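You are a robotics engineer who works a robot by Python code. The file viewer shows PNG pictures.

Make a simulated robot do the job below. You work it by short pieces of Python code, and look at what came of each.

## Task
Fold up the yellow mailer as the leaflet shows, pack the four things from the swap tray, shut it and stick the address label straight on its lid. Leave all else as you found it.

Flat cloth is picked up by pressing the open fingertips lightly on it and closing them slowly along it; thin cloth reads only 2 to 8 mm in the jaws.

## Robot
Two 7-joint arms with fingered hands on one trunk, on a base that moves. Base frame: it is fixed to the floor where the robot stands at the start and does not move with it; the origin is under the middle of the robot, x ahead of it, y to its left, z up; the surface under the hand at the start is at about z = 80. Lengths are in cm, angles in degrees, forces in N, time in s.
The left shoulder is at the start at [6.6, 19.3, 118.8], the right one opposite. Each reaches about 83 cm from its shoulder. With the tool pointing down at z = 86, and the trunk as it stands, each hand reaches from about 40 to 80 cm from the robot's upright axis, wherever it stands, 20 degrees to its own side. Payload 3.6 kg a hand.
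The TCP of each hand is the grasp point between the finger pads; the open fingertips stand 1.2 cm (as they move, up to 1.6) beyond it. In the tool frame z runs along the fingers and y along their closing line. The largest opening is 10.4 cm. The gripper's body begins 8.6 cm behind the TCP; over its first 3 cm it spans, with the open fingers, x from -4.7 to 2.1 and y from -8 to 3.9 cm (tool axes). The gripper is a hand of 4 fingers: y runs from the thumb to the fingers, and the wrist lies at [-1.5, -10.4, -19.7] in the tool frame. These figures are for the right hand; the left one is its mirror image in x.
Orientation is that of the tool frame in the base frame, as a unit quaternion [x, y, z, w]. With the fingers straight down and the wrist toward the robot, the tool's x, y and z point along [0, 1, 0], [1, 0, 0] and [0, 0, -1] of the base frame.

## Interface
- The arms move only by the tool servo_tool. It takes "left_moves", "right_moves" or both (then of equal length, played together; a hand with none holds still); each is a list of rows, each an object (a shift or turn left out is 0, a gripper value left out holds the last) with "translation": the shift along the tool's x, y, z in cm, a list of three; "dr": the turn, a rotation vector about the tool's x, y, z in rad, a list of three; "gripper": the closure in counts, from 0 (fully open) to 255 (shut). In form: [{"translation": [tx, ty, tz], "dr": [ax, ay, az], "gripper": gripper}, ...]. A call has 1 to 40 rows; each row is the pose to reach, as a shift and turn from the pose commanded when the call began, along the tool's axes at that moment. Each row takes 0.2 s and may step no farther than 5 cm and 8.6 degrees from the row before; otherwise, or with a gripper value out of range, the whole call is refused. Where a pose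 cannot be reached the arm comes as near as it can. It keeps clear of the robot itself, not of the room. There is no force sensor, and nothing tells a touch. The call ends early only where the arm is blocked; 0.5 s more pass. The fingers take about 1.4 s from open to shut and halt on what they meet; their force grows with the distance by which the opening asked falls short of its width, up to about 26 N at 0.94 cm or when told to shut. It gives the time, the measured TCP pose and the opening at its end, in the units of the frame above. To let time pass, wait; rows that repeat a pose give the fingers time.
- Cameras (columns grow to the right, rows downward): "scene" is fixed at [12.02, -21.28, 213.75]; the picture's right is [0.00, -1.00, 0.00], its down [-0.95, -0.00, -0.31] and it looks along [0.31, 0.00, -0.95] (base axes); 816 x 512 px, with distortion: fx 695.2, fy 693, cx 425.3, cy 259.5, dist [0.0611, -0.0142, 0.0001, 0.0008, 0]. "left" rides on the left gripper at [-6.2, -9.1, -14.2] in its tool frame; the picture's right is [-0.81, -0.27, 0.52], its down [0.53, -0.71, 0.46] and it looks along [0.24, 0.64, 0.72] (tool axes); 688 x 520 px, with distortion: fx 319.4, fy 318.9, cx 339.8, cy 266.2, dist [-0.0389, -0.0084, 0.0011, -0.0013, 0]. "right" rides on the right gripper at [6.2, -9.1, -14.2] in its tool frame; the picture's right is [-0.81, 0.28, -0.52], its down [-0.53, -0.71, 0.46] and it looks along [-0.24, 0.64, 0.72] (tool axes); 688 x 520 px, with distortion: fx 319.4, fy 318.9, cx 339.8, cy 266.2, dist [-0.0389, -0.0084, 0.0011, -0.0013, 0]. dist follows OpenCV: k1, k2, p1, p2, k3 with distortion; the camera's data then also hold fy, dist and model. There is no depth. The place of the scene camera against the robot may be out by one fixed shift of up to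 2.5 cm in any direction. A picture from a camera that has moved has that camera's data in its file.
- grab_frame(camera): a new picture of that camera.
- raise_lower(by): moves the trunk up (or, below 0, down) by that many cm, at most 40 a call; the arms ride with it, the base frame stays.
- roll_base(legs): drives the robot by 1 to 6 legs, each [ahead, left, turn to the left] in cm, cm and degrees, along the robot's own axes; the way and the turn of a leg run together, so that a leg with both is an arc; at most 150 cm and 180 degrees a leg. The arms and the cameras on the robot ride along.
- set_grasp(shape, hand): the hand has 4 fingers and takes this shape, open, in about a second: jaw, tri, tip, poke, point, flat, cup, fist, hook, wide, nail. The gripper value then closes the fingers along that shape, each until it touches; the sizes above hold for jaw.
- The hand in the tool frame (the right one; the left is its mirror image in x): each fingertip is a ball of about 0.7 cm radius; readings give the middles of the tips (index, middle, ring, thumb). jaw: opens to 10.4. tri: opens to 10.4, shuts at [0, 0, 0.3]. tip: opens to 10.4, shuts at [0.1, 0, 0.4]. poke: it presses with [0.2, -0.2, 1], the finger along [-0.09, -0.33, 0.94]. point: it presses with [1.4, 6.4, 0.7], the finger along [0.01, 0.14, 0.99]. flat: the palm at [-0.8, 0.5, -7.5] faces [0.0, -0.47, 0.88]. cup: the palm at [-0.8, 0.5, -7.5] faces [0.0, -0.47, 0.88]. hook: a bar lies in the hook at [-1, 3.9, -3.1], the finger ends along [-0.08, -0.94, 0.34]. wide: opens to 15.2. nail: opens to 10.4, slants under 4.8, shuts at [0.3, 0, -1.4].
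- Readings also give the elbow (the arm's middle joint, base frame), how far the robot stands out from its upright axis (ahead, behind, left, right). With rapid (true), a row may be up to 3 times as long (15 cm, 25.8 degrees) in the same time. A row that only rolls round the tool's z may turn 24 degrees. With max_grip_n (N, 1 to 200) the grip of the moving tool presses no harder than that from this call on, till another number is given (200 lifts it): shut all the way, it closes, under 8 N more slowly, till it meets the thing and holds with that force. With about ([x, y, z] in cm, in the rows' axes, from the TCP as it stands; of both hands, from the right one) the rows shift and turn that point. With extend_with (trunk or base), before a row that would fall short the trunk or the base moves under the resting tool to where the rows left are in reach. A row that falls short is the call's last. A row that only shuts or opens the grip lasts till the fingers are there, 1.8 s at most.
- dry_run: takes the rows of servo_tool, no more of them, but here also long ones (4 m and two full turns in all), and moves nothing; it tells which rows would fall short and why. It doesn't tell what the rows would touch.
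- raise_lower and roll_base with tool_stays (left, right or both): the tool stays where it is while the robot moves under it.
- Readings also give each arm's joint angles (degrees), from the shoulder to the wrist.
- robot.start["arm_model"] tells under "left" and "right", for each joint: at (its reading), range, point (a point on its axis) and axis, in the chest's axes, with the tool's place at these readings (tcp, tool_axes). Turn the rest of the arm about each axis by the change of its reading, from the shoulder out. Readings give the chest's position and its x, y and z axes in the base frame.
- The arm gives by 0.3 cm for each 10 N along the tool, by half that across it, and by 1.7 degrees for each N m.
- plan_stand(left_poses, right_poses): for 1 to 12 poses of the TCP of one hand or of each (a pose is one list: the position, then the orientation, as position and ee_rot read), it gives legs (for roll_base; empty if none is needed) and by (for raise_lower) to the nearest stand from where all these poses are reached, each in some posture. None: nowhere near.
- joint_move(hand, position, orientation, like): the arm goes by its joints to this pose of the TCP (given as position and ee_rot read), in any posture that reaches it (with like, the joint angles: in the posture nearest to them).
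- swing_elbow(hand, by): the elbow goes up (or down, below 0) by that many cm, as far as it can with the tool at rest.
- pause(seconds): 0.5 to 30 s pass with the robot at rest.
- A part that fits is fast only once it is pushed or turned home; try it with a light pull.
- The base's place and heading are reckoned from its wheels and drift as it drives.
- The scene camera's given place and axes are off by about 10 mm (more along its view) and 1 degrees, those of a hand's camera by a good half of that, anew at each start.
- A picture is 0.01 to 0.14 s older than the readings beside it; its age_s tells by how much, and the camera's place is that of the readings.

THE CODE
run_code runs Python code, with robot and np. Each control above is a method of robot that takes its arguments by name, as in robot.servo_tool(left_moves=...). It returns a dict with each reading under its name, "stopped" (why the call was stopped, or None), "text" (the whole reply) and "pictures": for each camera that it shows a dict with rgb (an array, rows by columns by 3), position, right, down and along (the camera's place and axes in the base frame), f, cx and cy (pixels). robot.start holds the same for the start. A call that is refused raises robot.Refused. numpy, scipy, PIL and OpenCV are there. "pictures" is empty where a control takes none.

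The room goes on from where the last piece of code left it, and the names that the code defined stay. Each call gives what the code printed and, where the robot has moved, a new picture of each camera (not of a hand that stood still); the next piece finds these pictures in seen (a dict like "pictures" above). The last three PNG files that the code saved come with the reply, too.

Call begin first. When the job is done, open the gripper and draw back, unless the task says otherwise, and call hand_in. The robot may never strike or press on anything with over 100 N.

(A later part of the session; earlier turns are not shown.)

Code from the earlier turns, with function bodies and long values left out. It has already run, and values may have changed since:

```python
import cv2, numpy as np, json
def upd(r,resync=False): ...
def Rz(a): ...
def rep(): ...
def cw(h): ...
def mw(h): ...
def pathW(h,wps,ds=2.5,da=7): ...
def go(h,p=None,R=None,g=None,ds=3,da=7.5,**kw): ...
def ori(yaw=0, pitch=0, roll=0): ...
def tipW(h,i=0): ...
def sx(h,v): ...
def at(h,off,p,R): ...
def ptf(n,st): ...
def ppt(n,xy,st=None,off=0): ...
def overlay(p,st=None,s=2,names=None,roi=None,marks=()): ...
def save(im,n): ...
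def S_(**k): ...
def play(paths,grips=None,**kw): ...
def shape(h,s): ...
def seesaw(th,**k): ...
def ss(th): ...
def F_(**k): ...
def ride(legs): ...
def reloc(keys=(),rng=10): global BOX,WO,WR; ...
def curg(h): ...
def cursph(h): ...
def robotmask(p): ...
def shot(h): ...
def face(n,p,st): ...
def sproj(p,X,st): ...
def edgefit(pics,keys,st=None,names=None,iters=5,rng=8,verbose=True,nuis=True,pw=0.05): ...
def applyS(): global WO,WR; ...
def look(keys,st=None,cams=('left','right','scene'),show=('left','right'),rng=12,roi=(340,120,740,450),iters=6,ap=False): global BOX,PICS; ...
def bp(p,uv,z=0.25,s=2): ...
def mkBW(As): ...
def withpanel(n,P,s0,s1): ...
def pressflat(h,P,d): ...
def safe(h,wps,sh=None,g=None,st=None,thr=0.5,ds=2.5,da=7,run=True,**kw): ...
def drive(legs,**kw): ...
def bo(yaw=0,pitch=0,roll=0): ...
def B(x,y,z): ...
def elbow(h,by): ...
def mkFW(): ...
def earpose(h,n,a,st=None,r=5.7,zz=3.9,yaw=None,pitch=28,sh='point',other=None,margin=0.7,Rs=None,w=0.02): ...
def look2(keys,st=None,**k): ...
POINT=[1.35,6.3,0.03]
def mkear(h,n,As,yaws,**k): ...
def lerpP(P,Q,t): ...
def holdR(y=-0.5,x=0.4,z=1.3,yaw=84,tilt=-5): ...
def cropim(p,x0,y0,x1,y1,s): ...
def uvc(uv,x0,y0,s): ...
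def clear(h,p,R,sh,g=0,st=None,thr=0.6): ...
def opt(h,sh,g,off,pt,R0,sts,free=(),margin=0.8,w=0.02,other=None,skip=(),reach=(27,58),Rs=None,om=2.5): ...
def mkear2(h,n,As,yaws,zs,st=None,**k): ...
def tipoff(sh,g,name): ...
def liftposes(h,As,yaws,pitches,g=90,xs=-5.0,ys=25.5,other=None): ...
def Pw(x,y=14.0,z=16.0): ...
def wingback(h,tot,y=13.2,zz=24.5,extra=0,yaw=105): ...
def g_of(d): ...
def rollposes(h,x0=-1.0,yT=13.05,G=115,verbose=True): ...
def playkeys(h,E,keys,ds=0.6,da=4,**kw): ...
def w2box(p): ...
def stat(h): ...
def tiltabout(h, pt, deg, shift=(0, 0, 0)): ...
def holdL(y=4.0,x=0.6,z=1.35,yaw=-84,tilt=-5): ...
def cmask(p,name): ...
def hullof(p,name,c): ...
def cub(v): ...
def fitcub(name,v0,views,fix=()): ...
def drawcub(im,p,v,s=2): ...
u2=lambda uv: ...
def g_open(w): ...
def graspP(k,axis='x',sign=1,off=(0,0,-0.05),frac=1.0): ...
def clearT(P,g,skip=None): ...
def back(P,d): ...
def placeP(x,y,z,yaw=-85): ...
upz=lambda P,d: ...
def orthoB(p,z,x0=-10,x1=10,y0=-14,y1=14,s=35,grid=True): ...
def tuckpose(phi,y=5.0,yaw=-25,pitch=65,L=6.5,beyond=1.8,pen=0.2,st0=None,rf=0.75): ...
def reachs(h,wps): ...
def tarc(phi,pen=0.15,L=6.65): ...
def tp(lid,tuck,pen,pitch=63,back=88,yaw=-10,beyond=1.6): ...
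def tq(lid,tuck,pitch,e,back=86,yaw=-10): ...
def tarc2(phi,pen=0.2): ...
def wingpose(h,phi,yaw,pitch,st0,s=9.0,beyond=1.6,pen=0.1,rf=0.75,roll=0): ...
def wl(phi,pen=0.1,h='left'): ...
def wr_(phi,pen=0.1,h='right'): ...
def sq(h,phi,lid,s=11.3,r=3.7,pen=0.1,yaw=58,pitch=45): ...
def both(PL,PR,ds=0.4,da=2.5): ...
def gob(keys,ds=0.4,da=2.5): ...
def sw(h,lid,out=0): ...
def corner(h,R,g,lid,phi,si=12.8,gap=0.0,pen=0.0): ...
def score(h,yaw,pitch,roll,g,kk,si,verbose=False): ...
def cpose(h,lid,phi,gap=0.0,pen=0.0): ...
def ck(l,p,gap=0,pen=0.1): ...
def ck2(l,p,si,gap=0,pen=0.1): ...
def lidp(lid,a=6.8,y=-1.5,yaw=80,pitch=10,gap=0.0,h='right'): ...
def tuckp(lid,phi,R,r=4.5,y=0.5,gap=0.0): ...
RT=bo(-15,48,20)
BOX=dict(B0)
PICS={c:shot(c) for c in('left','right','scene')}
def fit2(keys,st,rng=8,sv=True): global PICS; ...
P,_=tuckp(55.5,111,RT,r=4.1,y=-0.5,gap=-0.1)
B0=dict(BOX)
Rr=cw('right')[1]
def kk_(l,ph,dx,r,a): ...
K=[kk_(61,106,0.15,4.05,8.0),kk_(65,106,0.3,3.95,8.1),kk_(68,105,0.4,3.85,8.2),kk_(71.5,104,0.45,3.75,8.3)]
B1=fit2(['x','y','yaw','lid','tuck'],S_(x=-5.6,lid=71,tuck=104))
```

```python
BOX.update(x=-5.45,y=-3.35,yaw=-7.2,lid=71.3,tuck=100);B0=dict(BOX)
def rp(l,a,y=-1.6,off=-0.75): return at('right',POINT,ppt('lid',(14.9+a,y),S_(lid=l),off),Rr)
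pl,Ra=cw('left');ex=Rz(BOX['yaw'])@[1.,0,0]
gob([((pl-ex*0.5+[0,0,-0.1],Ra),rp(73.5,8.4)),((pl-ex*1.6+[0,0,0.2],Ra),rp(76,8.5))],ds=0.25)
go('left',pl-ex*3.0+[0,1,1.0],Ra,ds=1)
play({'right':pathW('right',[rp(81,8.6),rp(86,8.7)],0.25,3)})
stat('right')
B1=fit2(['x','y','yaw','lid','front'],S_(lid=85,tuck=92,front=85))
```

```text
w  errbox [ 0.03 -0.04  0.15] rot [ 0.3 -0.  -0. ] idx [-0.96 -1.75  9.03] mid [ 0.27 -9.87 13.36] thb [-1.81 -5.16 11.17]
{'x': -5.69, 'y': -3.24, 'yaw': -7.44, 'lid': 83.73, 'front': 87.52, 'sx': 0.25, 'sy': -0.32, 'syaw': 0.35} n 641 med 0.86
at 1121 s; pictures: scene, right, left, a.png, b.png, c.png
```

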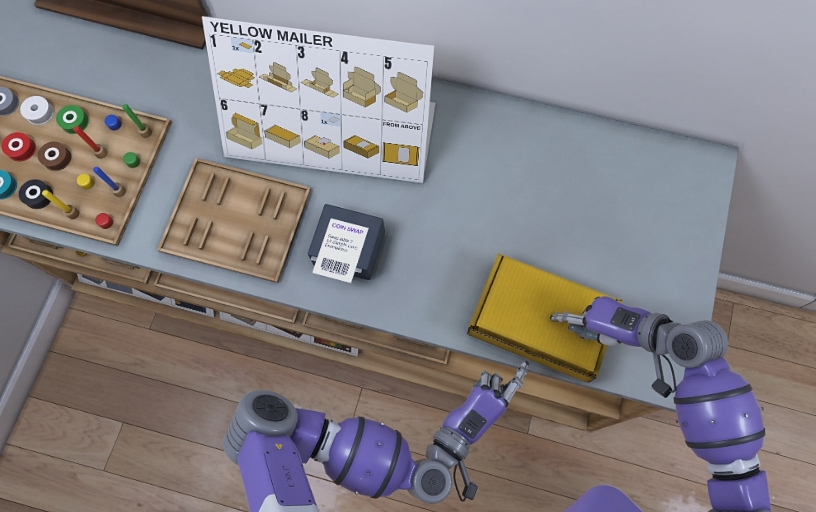

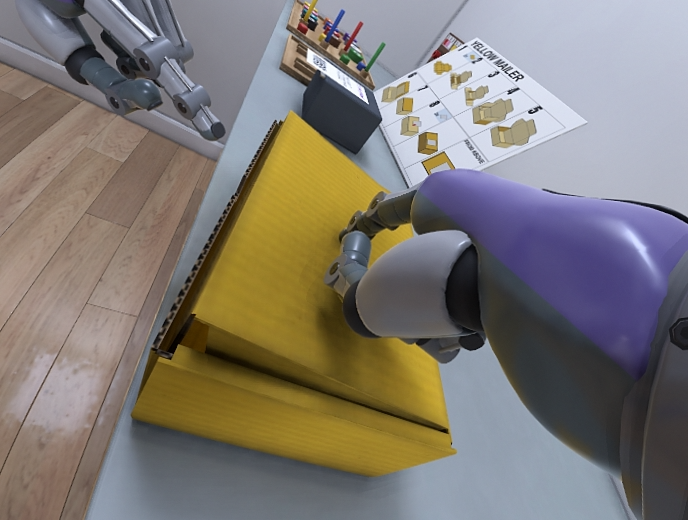

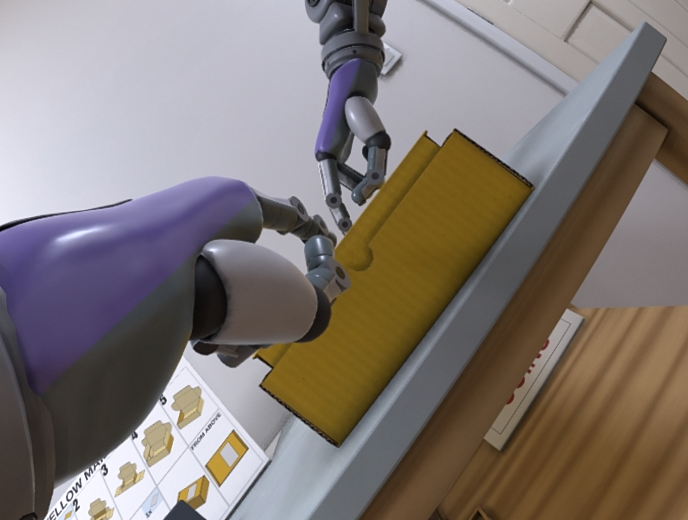

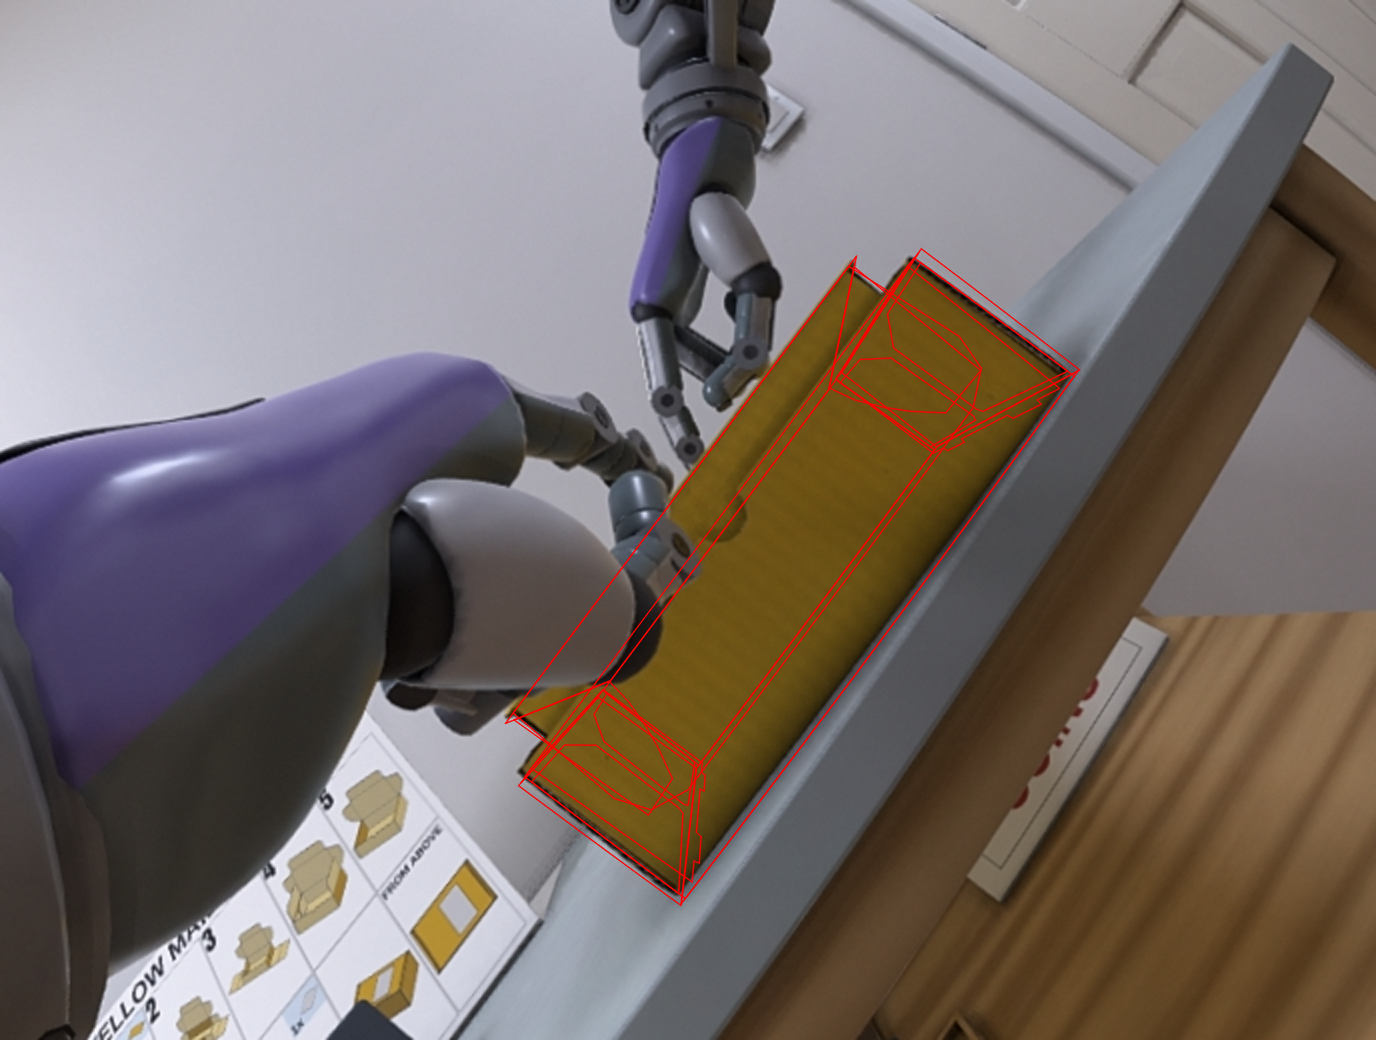

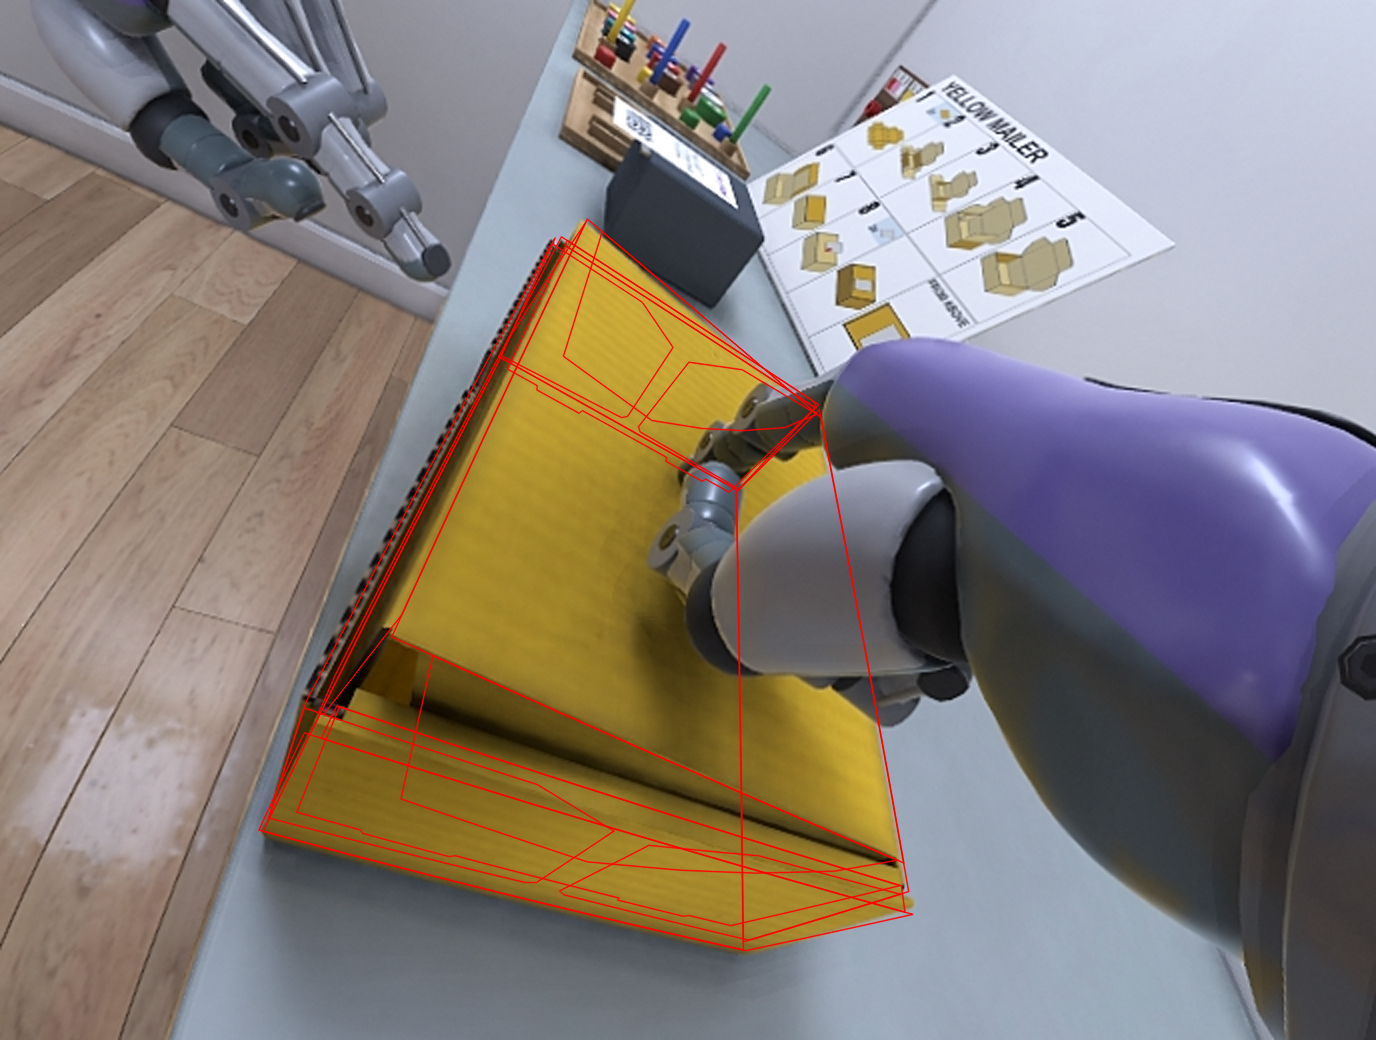

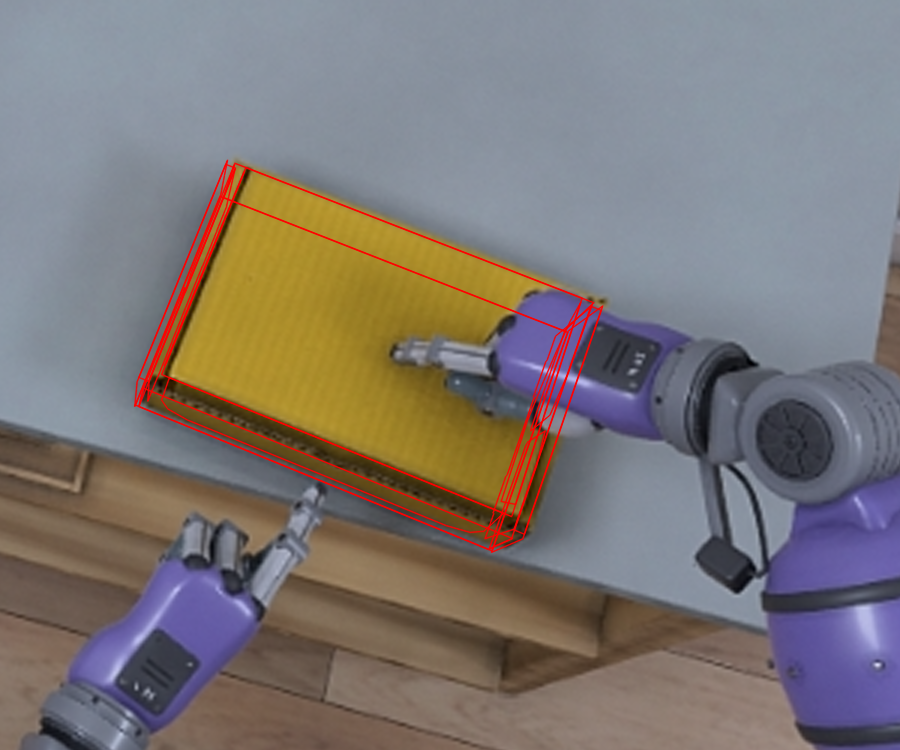

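```python
for l in (89,91,92.5,94,95.5):
    go('right',*rp(l,8.8),ds=0.2);print(l,end=' ');stat('right')
    if (mw('right')[0]-cw('right')[0])[2]>0.5: break
B1=fit2(['x','y','yaw','lid','front'],S_(lid=91,tuck=88,front=87))
```

```text
89 w  errbox [0.01 0.12 0.13] rot [ 0.3 -0.  -0. ] idx [-1.1  -1.52  8.43] mid [ 0.09 -9.71 12.89] thb [-1.99 -5.01 10.7 ]
91 w  errbox [-0.1   0.09  0.06] rot [ 0.3  0.1 -0. ] idx [-1.24 -1.65  8.23] mid [-0.04 -9.74 12.51] thb [-2.12 -5.04 10.32]
92.5 w  errbox [0.03 0.18 0.04] rot [0.3 0.1 0.1] idx [-1.12 -1.48  7.92] mid [ 0.08 -9.64 12.26] thb [-2.02 -4.94 10.07]
94 w  errbox [-0.01  0.09  0.19] rot [0.3 0.1 0.1] idx [-1.17 -1.57  7.84] mid [ 0.03 -9.74 12.18] thb [-2.07 -5.04  9.99]
95.5 w  errbox [ 0.   -0.01  0.36] rot [ 0.6 -0.   0.1] idx [-1.16 -1.68  7.8 ] mid [ 0.03 -9.86 12.11] thb [-2.07 -5.16  9.94]
{'x': -5.64, 'y': -3.21, 'yaw': -7.41, 'lid': 89.94, 'front': 88.18, 'sx': 0.17, 'sy': -0.36, 'syaw': 0.22} n 754 med 0.66
at 1124 s; pictures: scene, right, a.png, b.png, c.png
```

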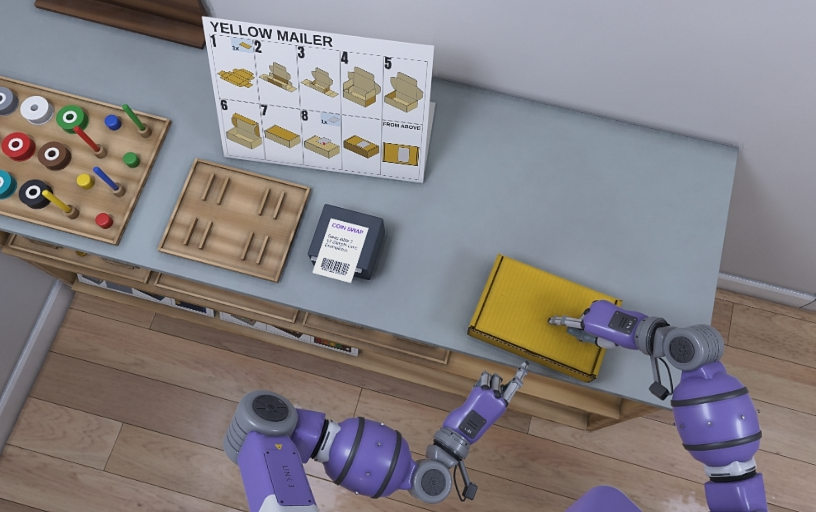

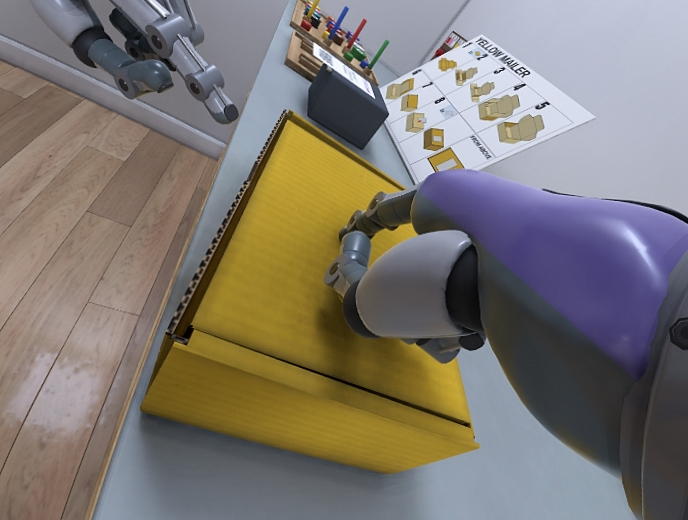

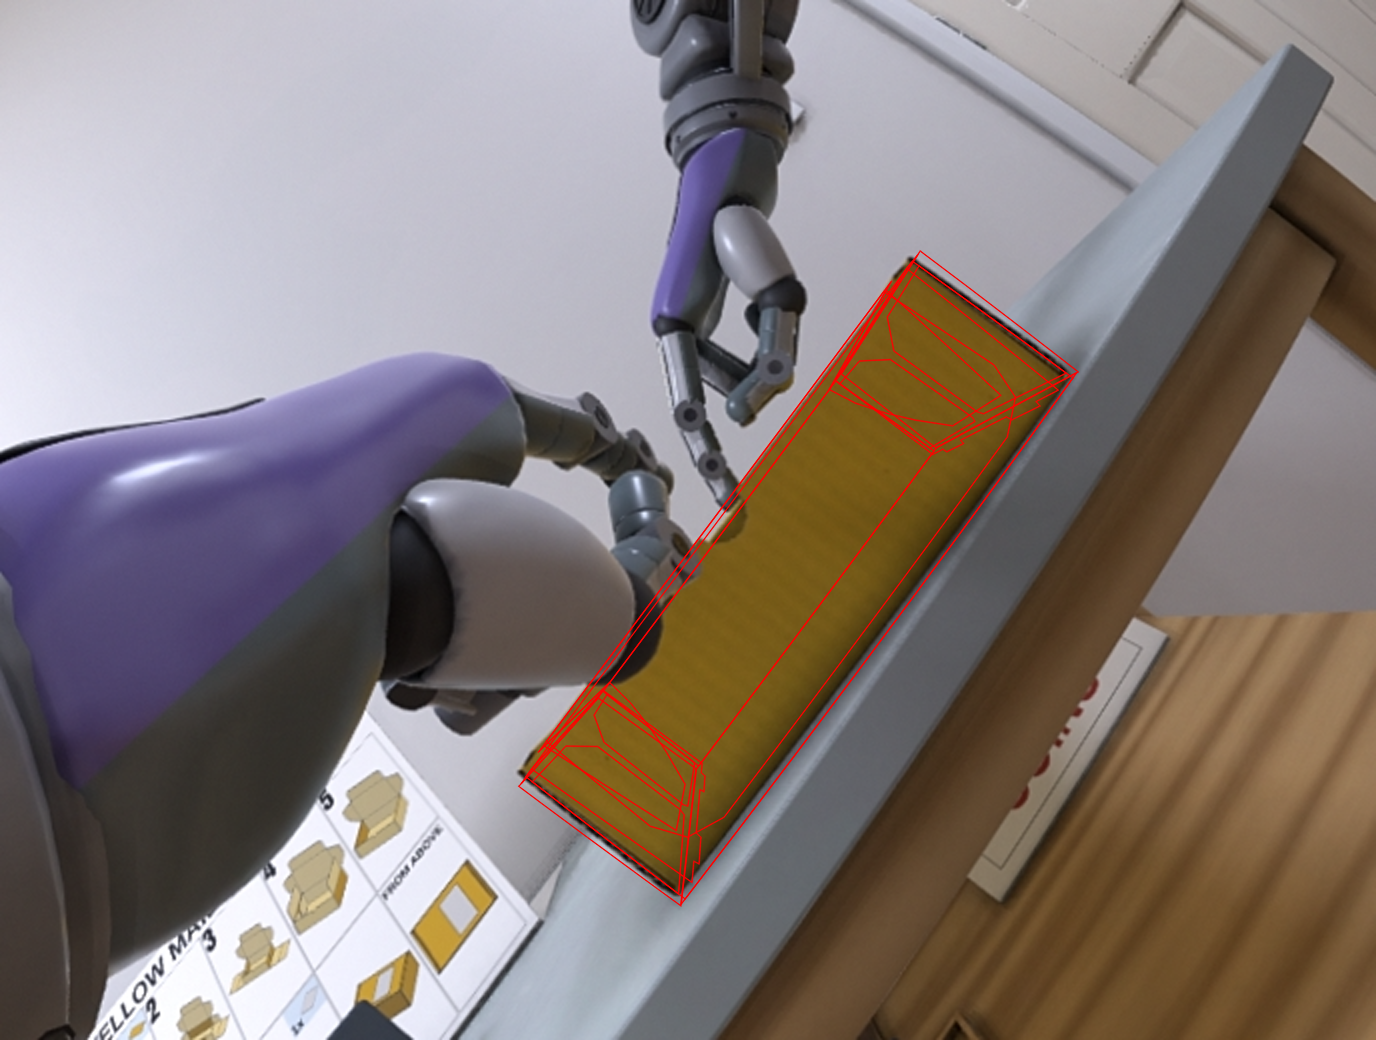

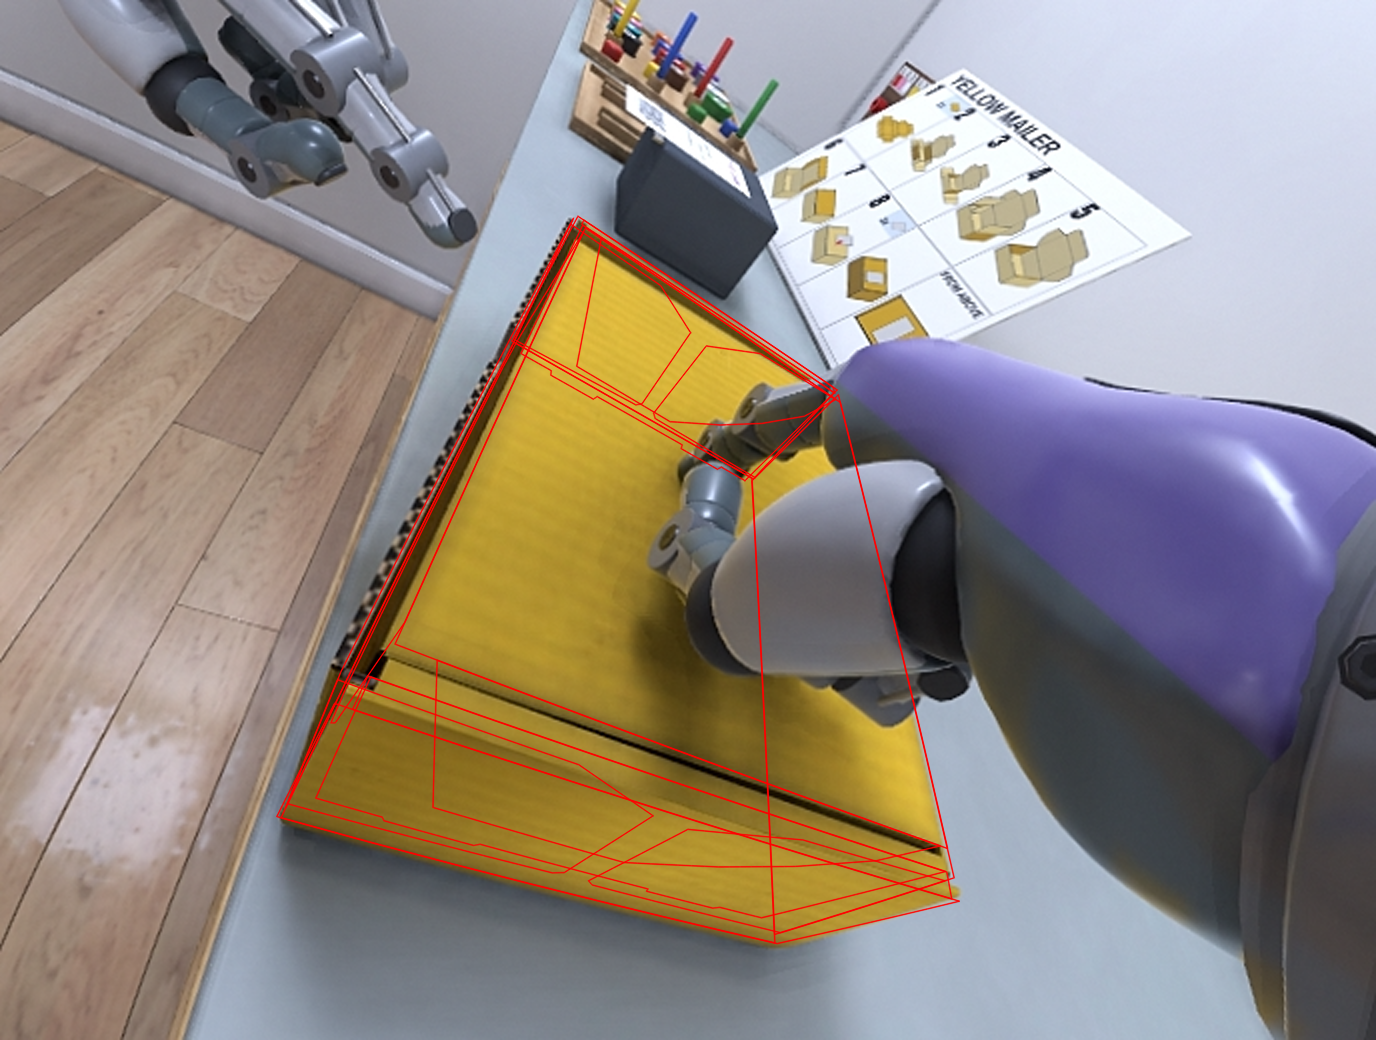

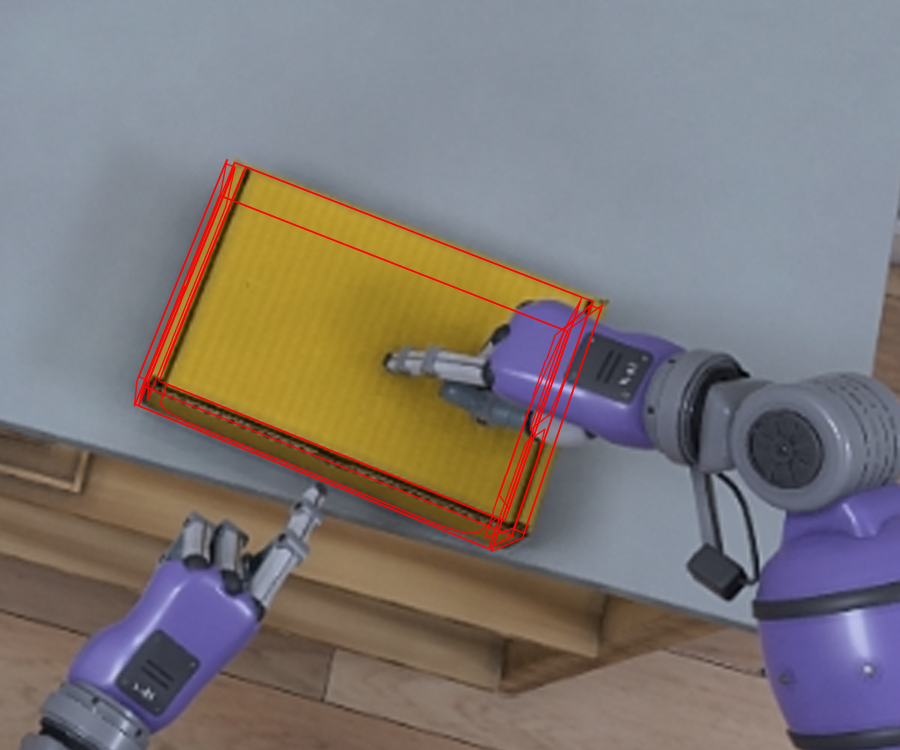

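```python
BOX.update(x=-5.6,y=-3.35,yaw=-7.3,lid=93,tuck=88,front=88);B0=dict(BOX)
upd(robot.pause(seconds=15))
p,R=cw('right');go('right',p+[0,0,1.9],R,ds=0.2);stat('right')
upd(robot.pause(seconds=3))
B1=fit2(['lid'],S_(lid=89))
```

```text
w  errbox [0.01 0.12 0.05] rot [-0. -0. -0.] idx [-1.03 -1.57  9.36] mid [ 0.19 -9.66 13.72] thb [-1.9  -4.98 11.5 ]
{'lid': 90.04, 'sx': 0.14, 'sy': -0.23, 'syaw': 0.13} n 765 med 0.8
at 1145 s; pictures: scene, right, a.png, b.png, c.png
```

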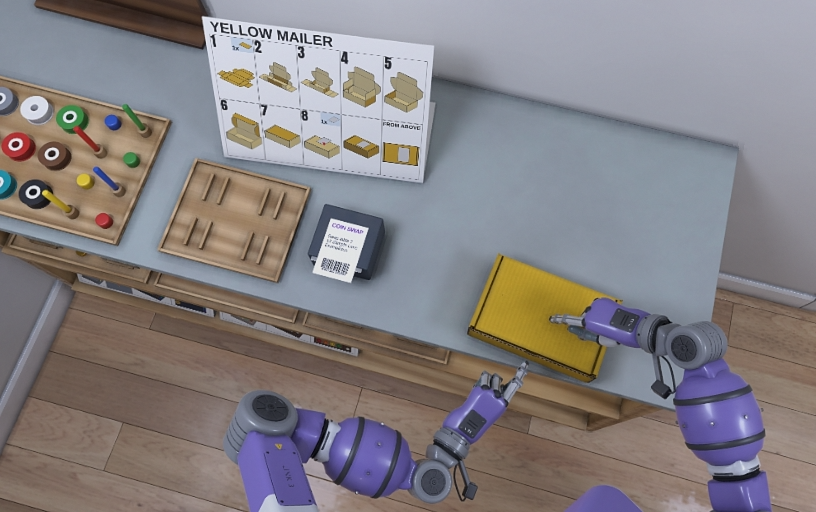

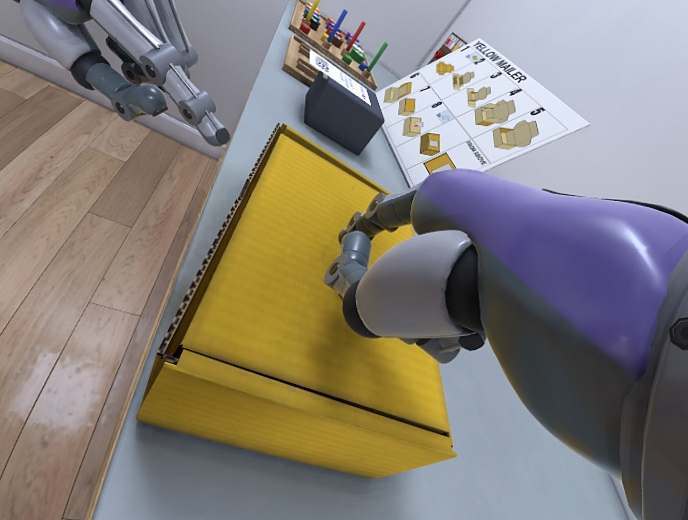

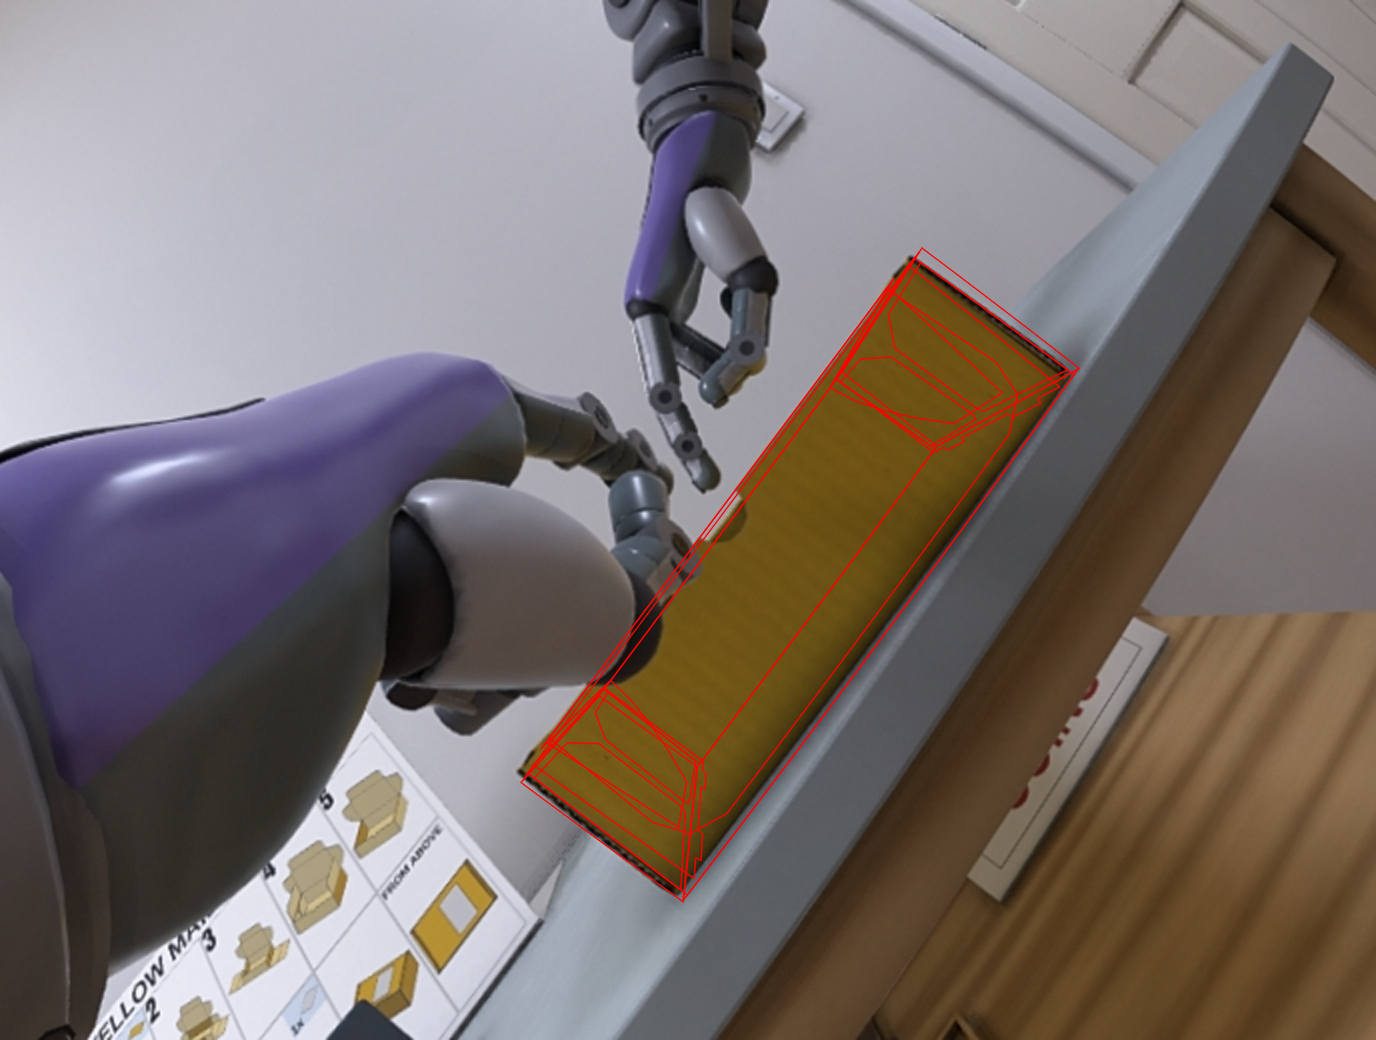

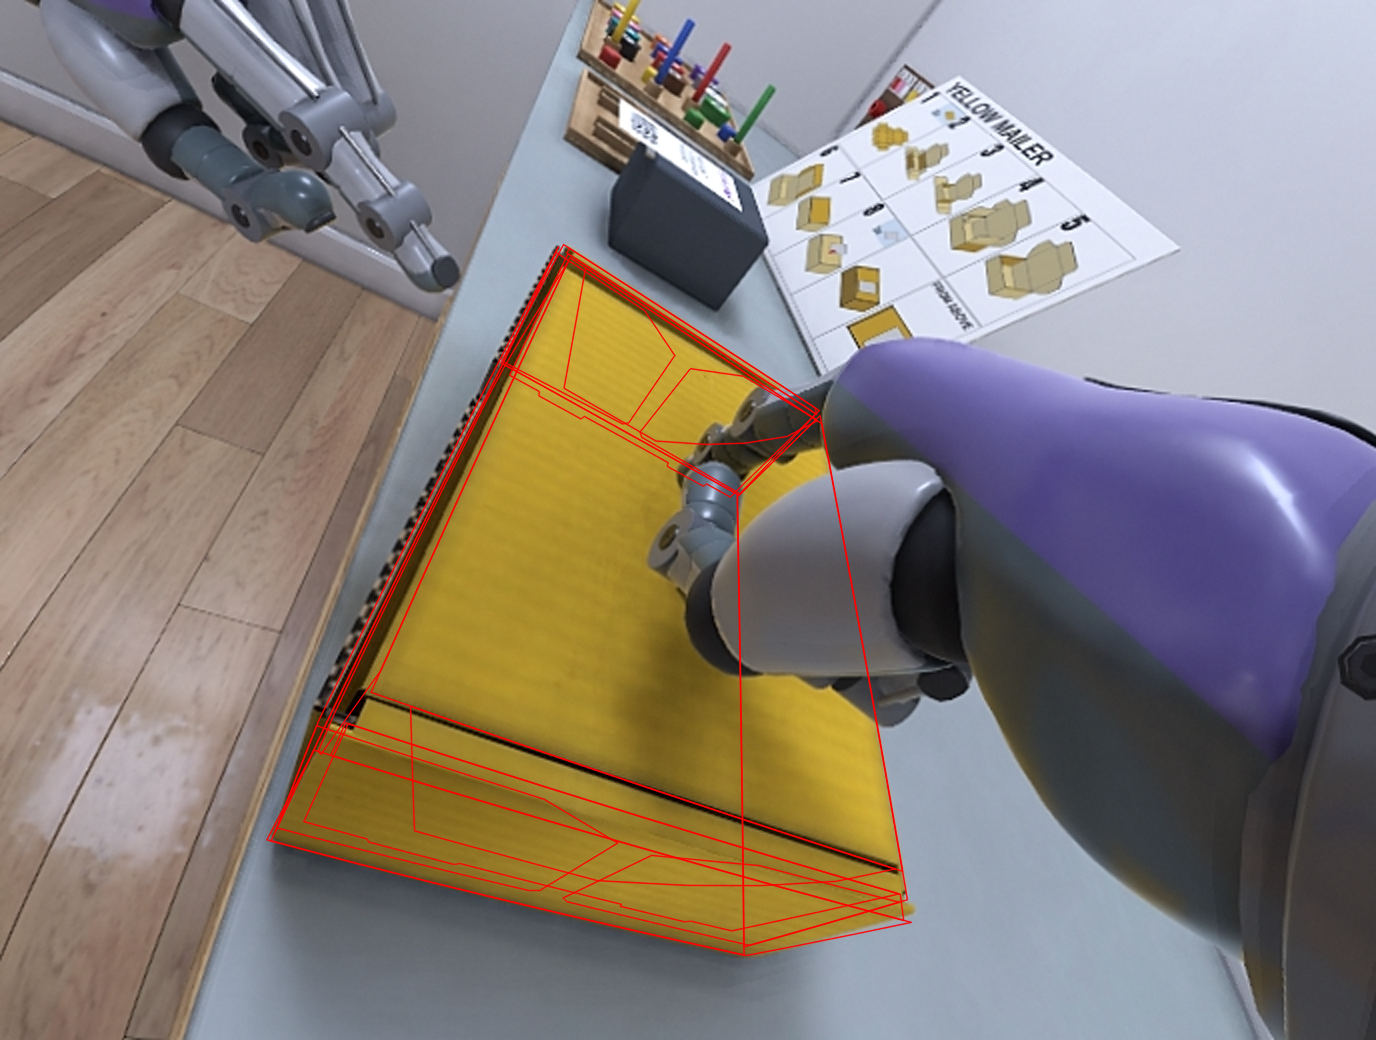

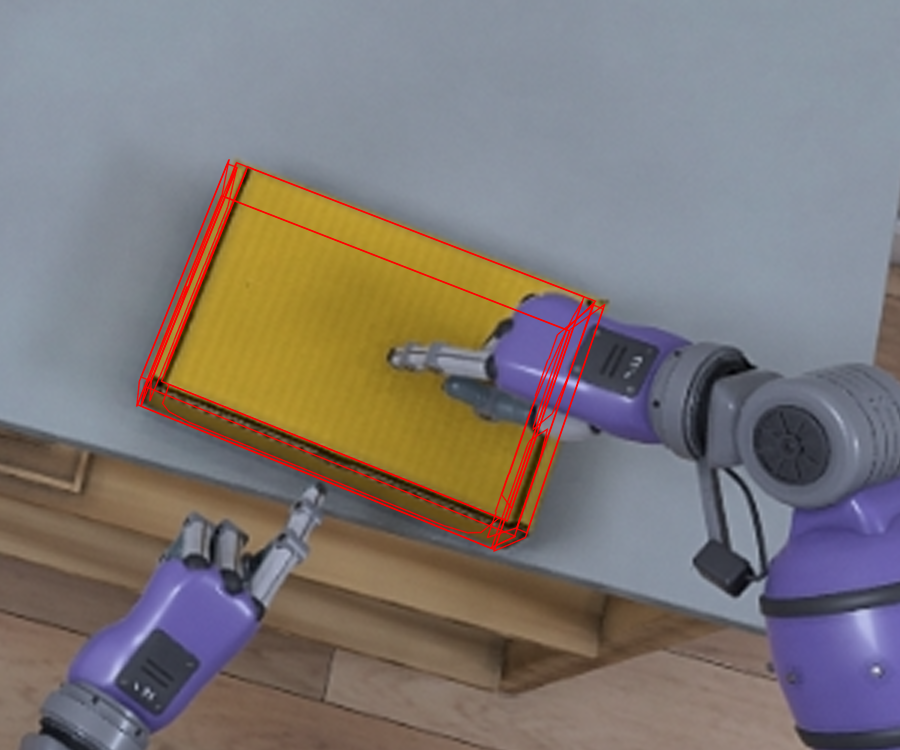

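```python
a=PICS['left']['rgb'].copy();ar=PICS['right']['rgb'].copy()
upd(robot.pause(seconds=30))
b=shot('left')['rgb'];br=shot('right')['rgb']
f=lambda im,x0,y0,x1,y1:cv2.resize(im[y0:y1,x0:x1],None,fx=7,fy=7,interpolation=cv2.INTER_CUBIC)
save(np.vstack([np.hstack([f(a,325,225,405,295),f(b,325,225,405,295)]),np.hstack([f(ar,145,315,225,385),f(br,145,315,225,385)])]),'a')
```

```text
at 1175 s; pictures: scene, a.png
```

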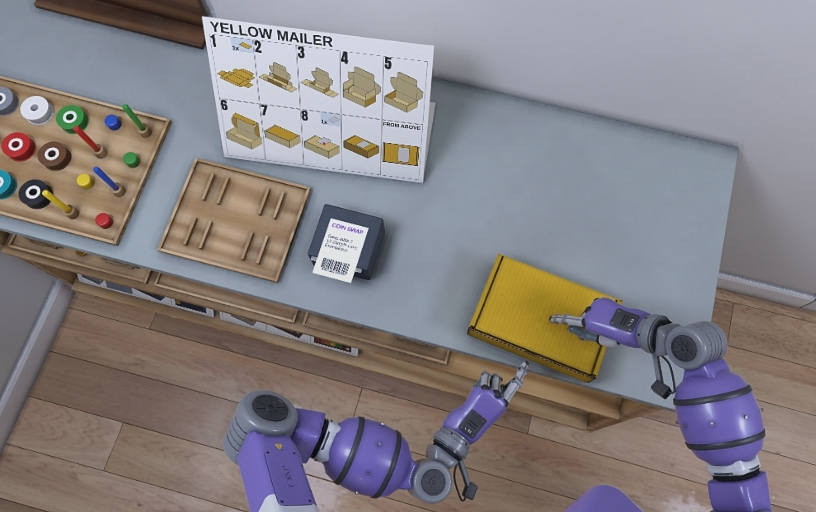

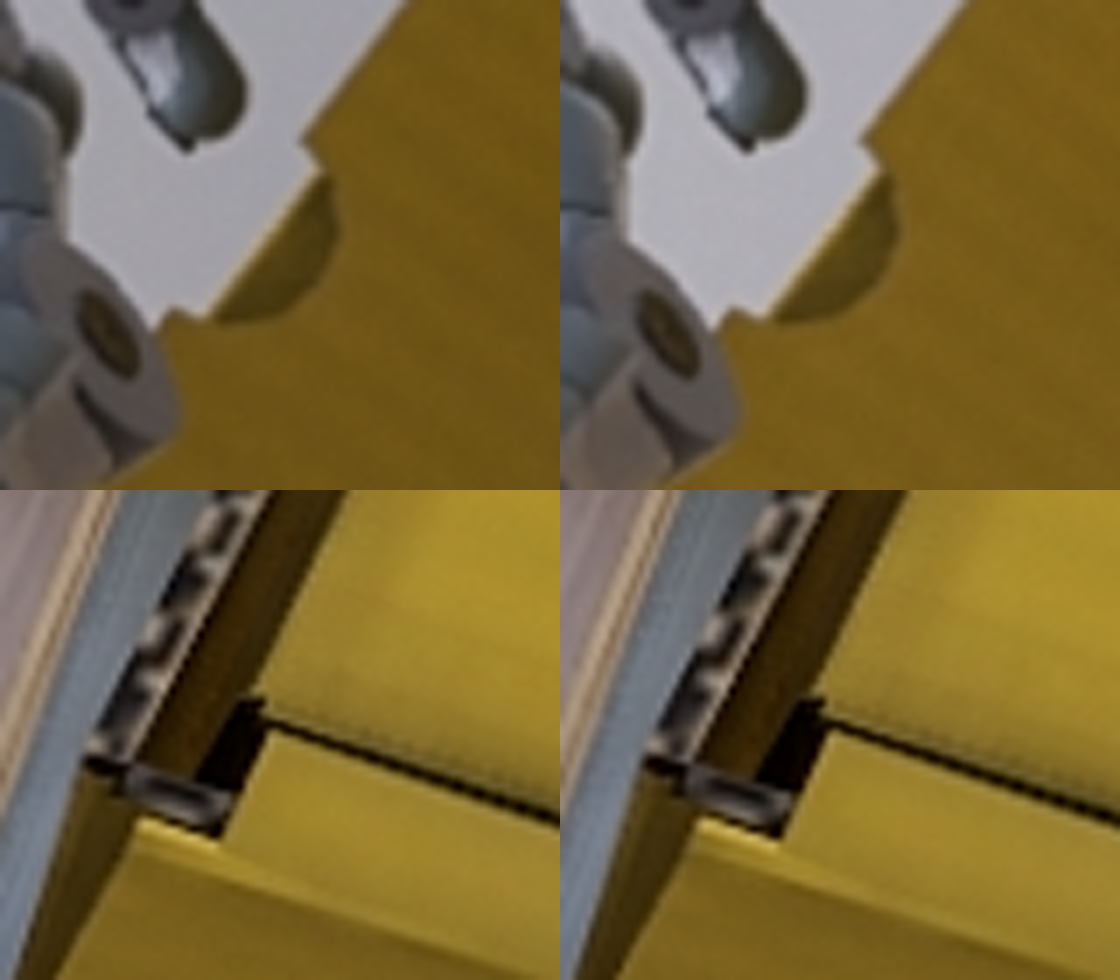

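```python
BOX.update(lid=92.5,tuck=87,wL=88,wR=88)
PR=at('right',POINT,B(-9.6,-8.5,3.6),ori(15,38));PL=at('left',POINT,B(-9.6,8.5,3.6),ori(-15,38))
print(clear('right',*PR,'point',thr=1),clear('left',*PL,'point',thr=1))
wl_=[(PL[0]+[-1,0,3],PL[1]),PL];print(reachs('left',wl_))
safe('left',wl_)
p,R=cw('right')
wr2=[(p+[0,0,2.5],R),(np.array([-16,-19,13.]),ori(50,25)),(PR[0]+[-1.5,0,4],PR[1]),PR];print(reachs('right',wr2))
safe('right',wr2)
rep();stat('left');stat('right')
```

```text
[] []
[33.0, 33.0, 33.0, 32.0, 34.0, 35.0]
[50.0, 47.0, 44.0, 41.0, 39.0, 36.0, 34.0, 32.0, 31.0, 30.0, 30.0, 30.0, 32.0, 34.0]
left pW [-18.64   8.92  -0.38] err [-0.07 -0.   -0.06] ang 0.2 w 9.62 q [  75.   51. -105.  119.  -45.  -65.  110.] elbW [-42.  41.  23.]
right pW [-20.6  -13.18  -0.29] err [ 0.04 -0.01 -0.02] ang 0.2 w 0.01 q [  4.  20. -14. 122.  -8. -20.  21.] elbW [-67. -30.  10.]
w  errbox [-0.07 -0.01 -0.06] rot [ 0.1 -0.1 -0.1] idx [-9.8   8.55  3.41] mid [-18.4   12.08   3.67] thb [-13.95   8.58   3.6 ]
w  errbox [ 0.04 -0.01 -0.02] rot [ 0.  -0.1 -0.2] idx [-9.66 -8.51  3.53] mid [-17.05 -14.1    3.67] thb [-13.58  -9.71   3.75]
at 1180 s; pictures: scene, right, left
```

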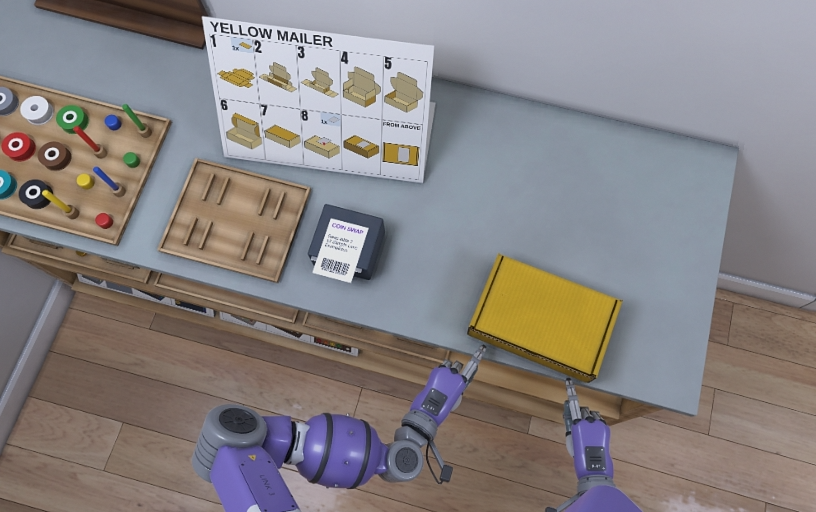

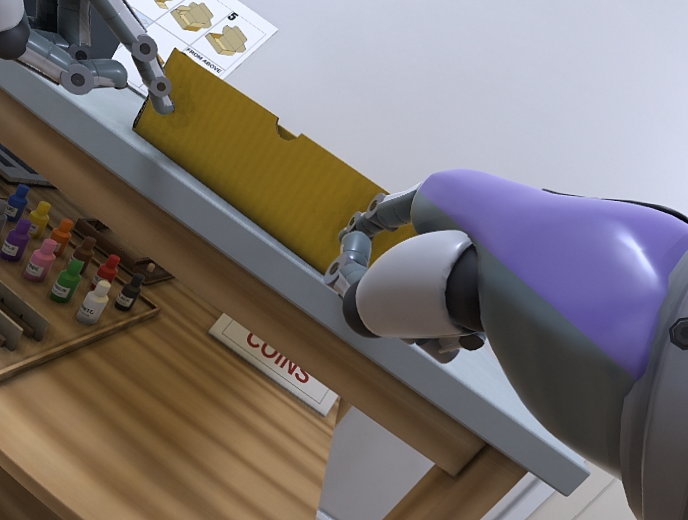

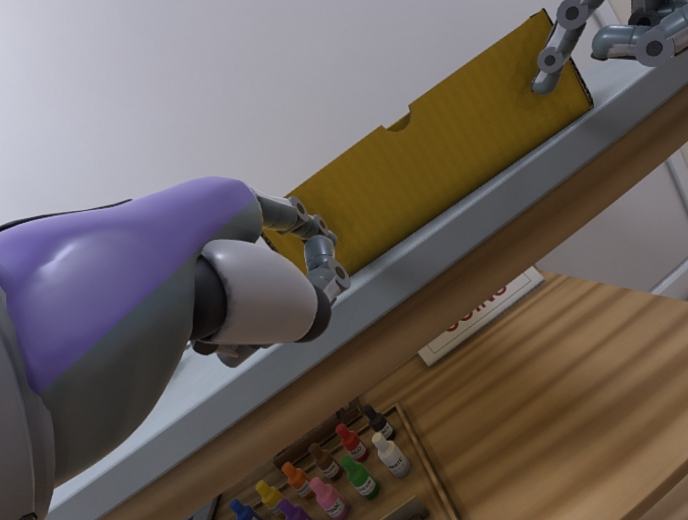

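```python
tl_=cw('left')[0]+cw('left')[1]@sx('left',POINT);tr_=cw('right')[0]+cw('right')[1]@POINT
PL2=at('left',POINT,[-11.4,tl_[1],3.7],PL[1]);PR2=at('right',POINT,[-11.4,tr_[1]+0.8,3.7],PR[1])
st=S_(x=-2.8,yaw=0);print(clear('left',*PL2,'point',0,st,thr=1),clear('right',*PR2,'point',0,st,thr=1))
gob([(PL2,PR2)],ds=0.4);stat('left');stat('right')
gob([((PL2[0]+[-2,0,0.5],PL2[1]),(PR2[0]+[-2,0,0.5],PR2[1]))],ds=1)
BOX.update(x=-2.8,y=-2.6,yaw=0)
safe('right',[(PR2[0]+[-4,-3,9],PR2[1]),(np.array([-9,-21,17.]),ori(65,15))])
safe('left',[(PL2[0]+[-4,2,9],PL2[1]),(np.array([-8,17,17.]),ori(-55,15))])
look(['x','y','yaw'],show=('left','right','scene'),rng=12,roi=(420,200,720,450))
```

```text
['front:idxT 0.0', 'tuck:idxT 0.5'] ['front:idxT 0.0', 'tuck:idxT 0.5']
w  errbox [-0.06  0.12 -0.13] rot [ 0.2 -0.1 -0.1] idx [-7.1   9.02  3.5 ] mid [-15.7   12.55   3.76] thb [-11.25   9.04   3.69]
w  errbox [-0.02  0.07  0.01] rot [-0.  -0.  -0.3] idx [-5.01 -7.08  3.67] mid [-12.46 -12.63   3.83] thb [-8.99 -8.24  3.89]
{'x': -2.56, 'y': -3.14, 'yaw': 0.49, 'sx': 0.09, 'sy': -0.13, 'syaw': 0.26} n 1016 med 0.72
at 1191 s; pictures: scene, right, left, a.png, b.png, c.png
```

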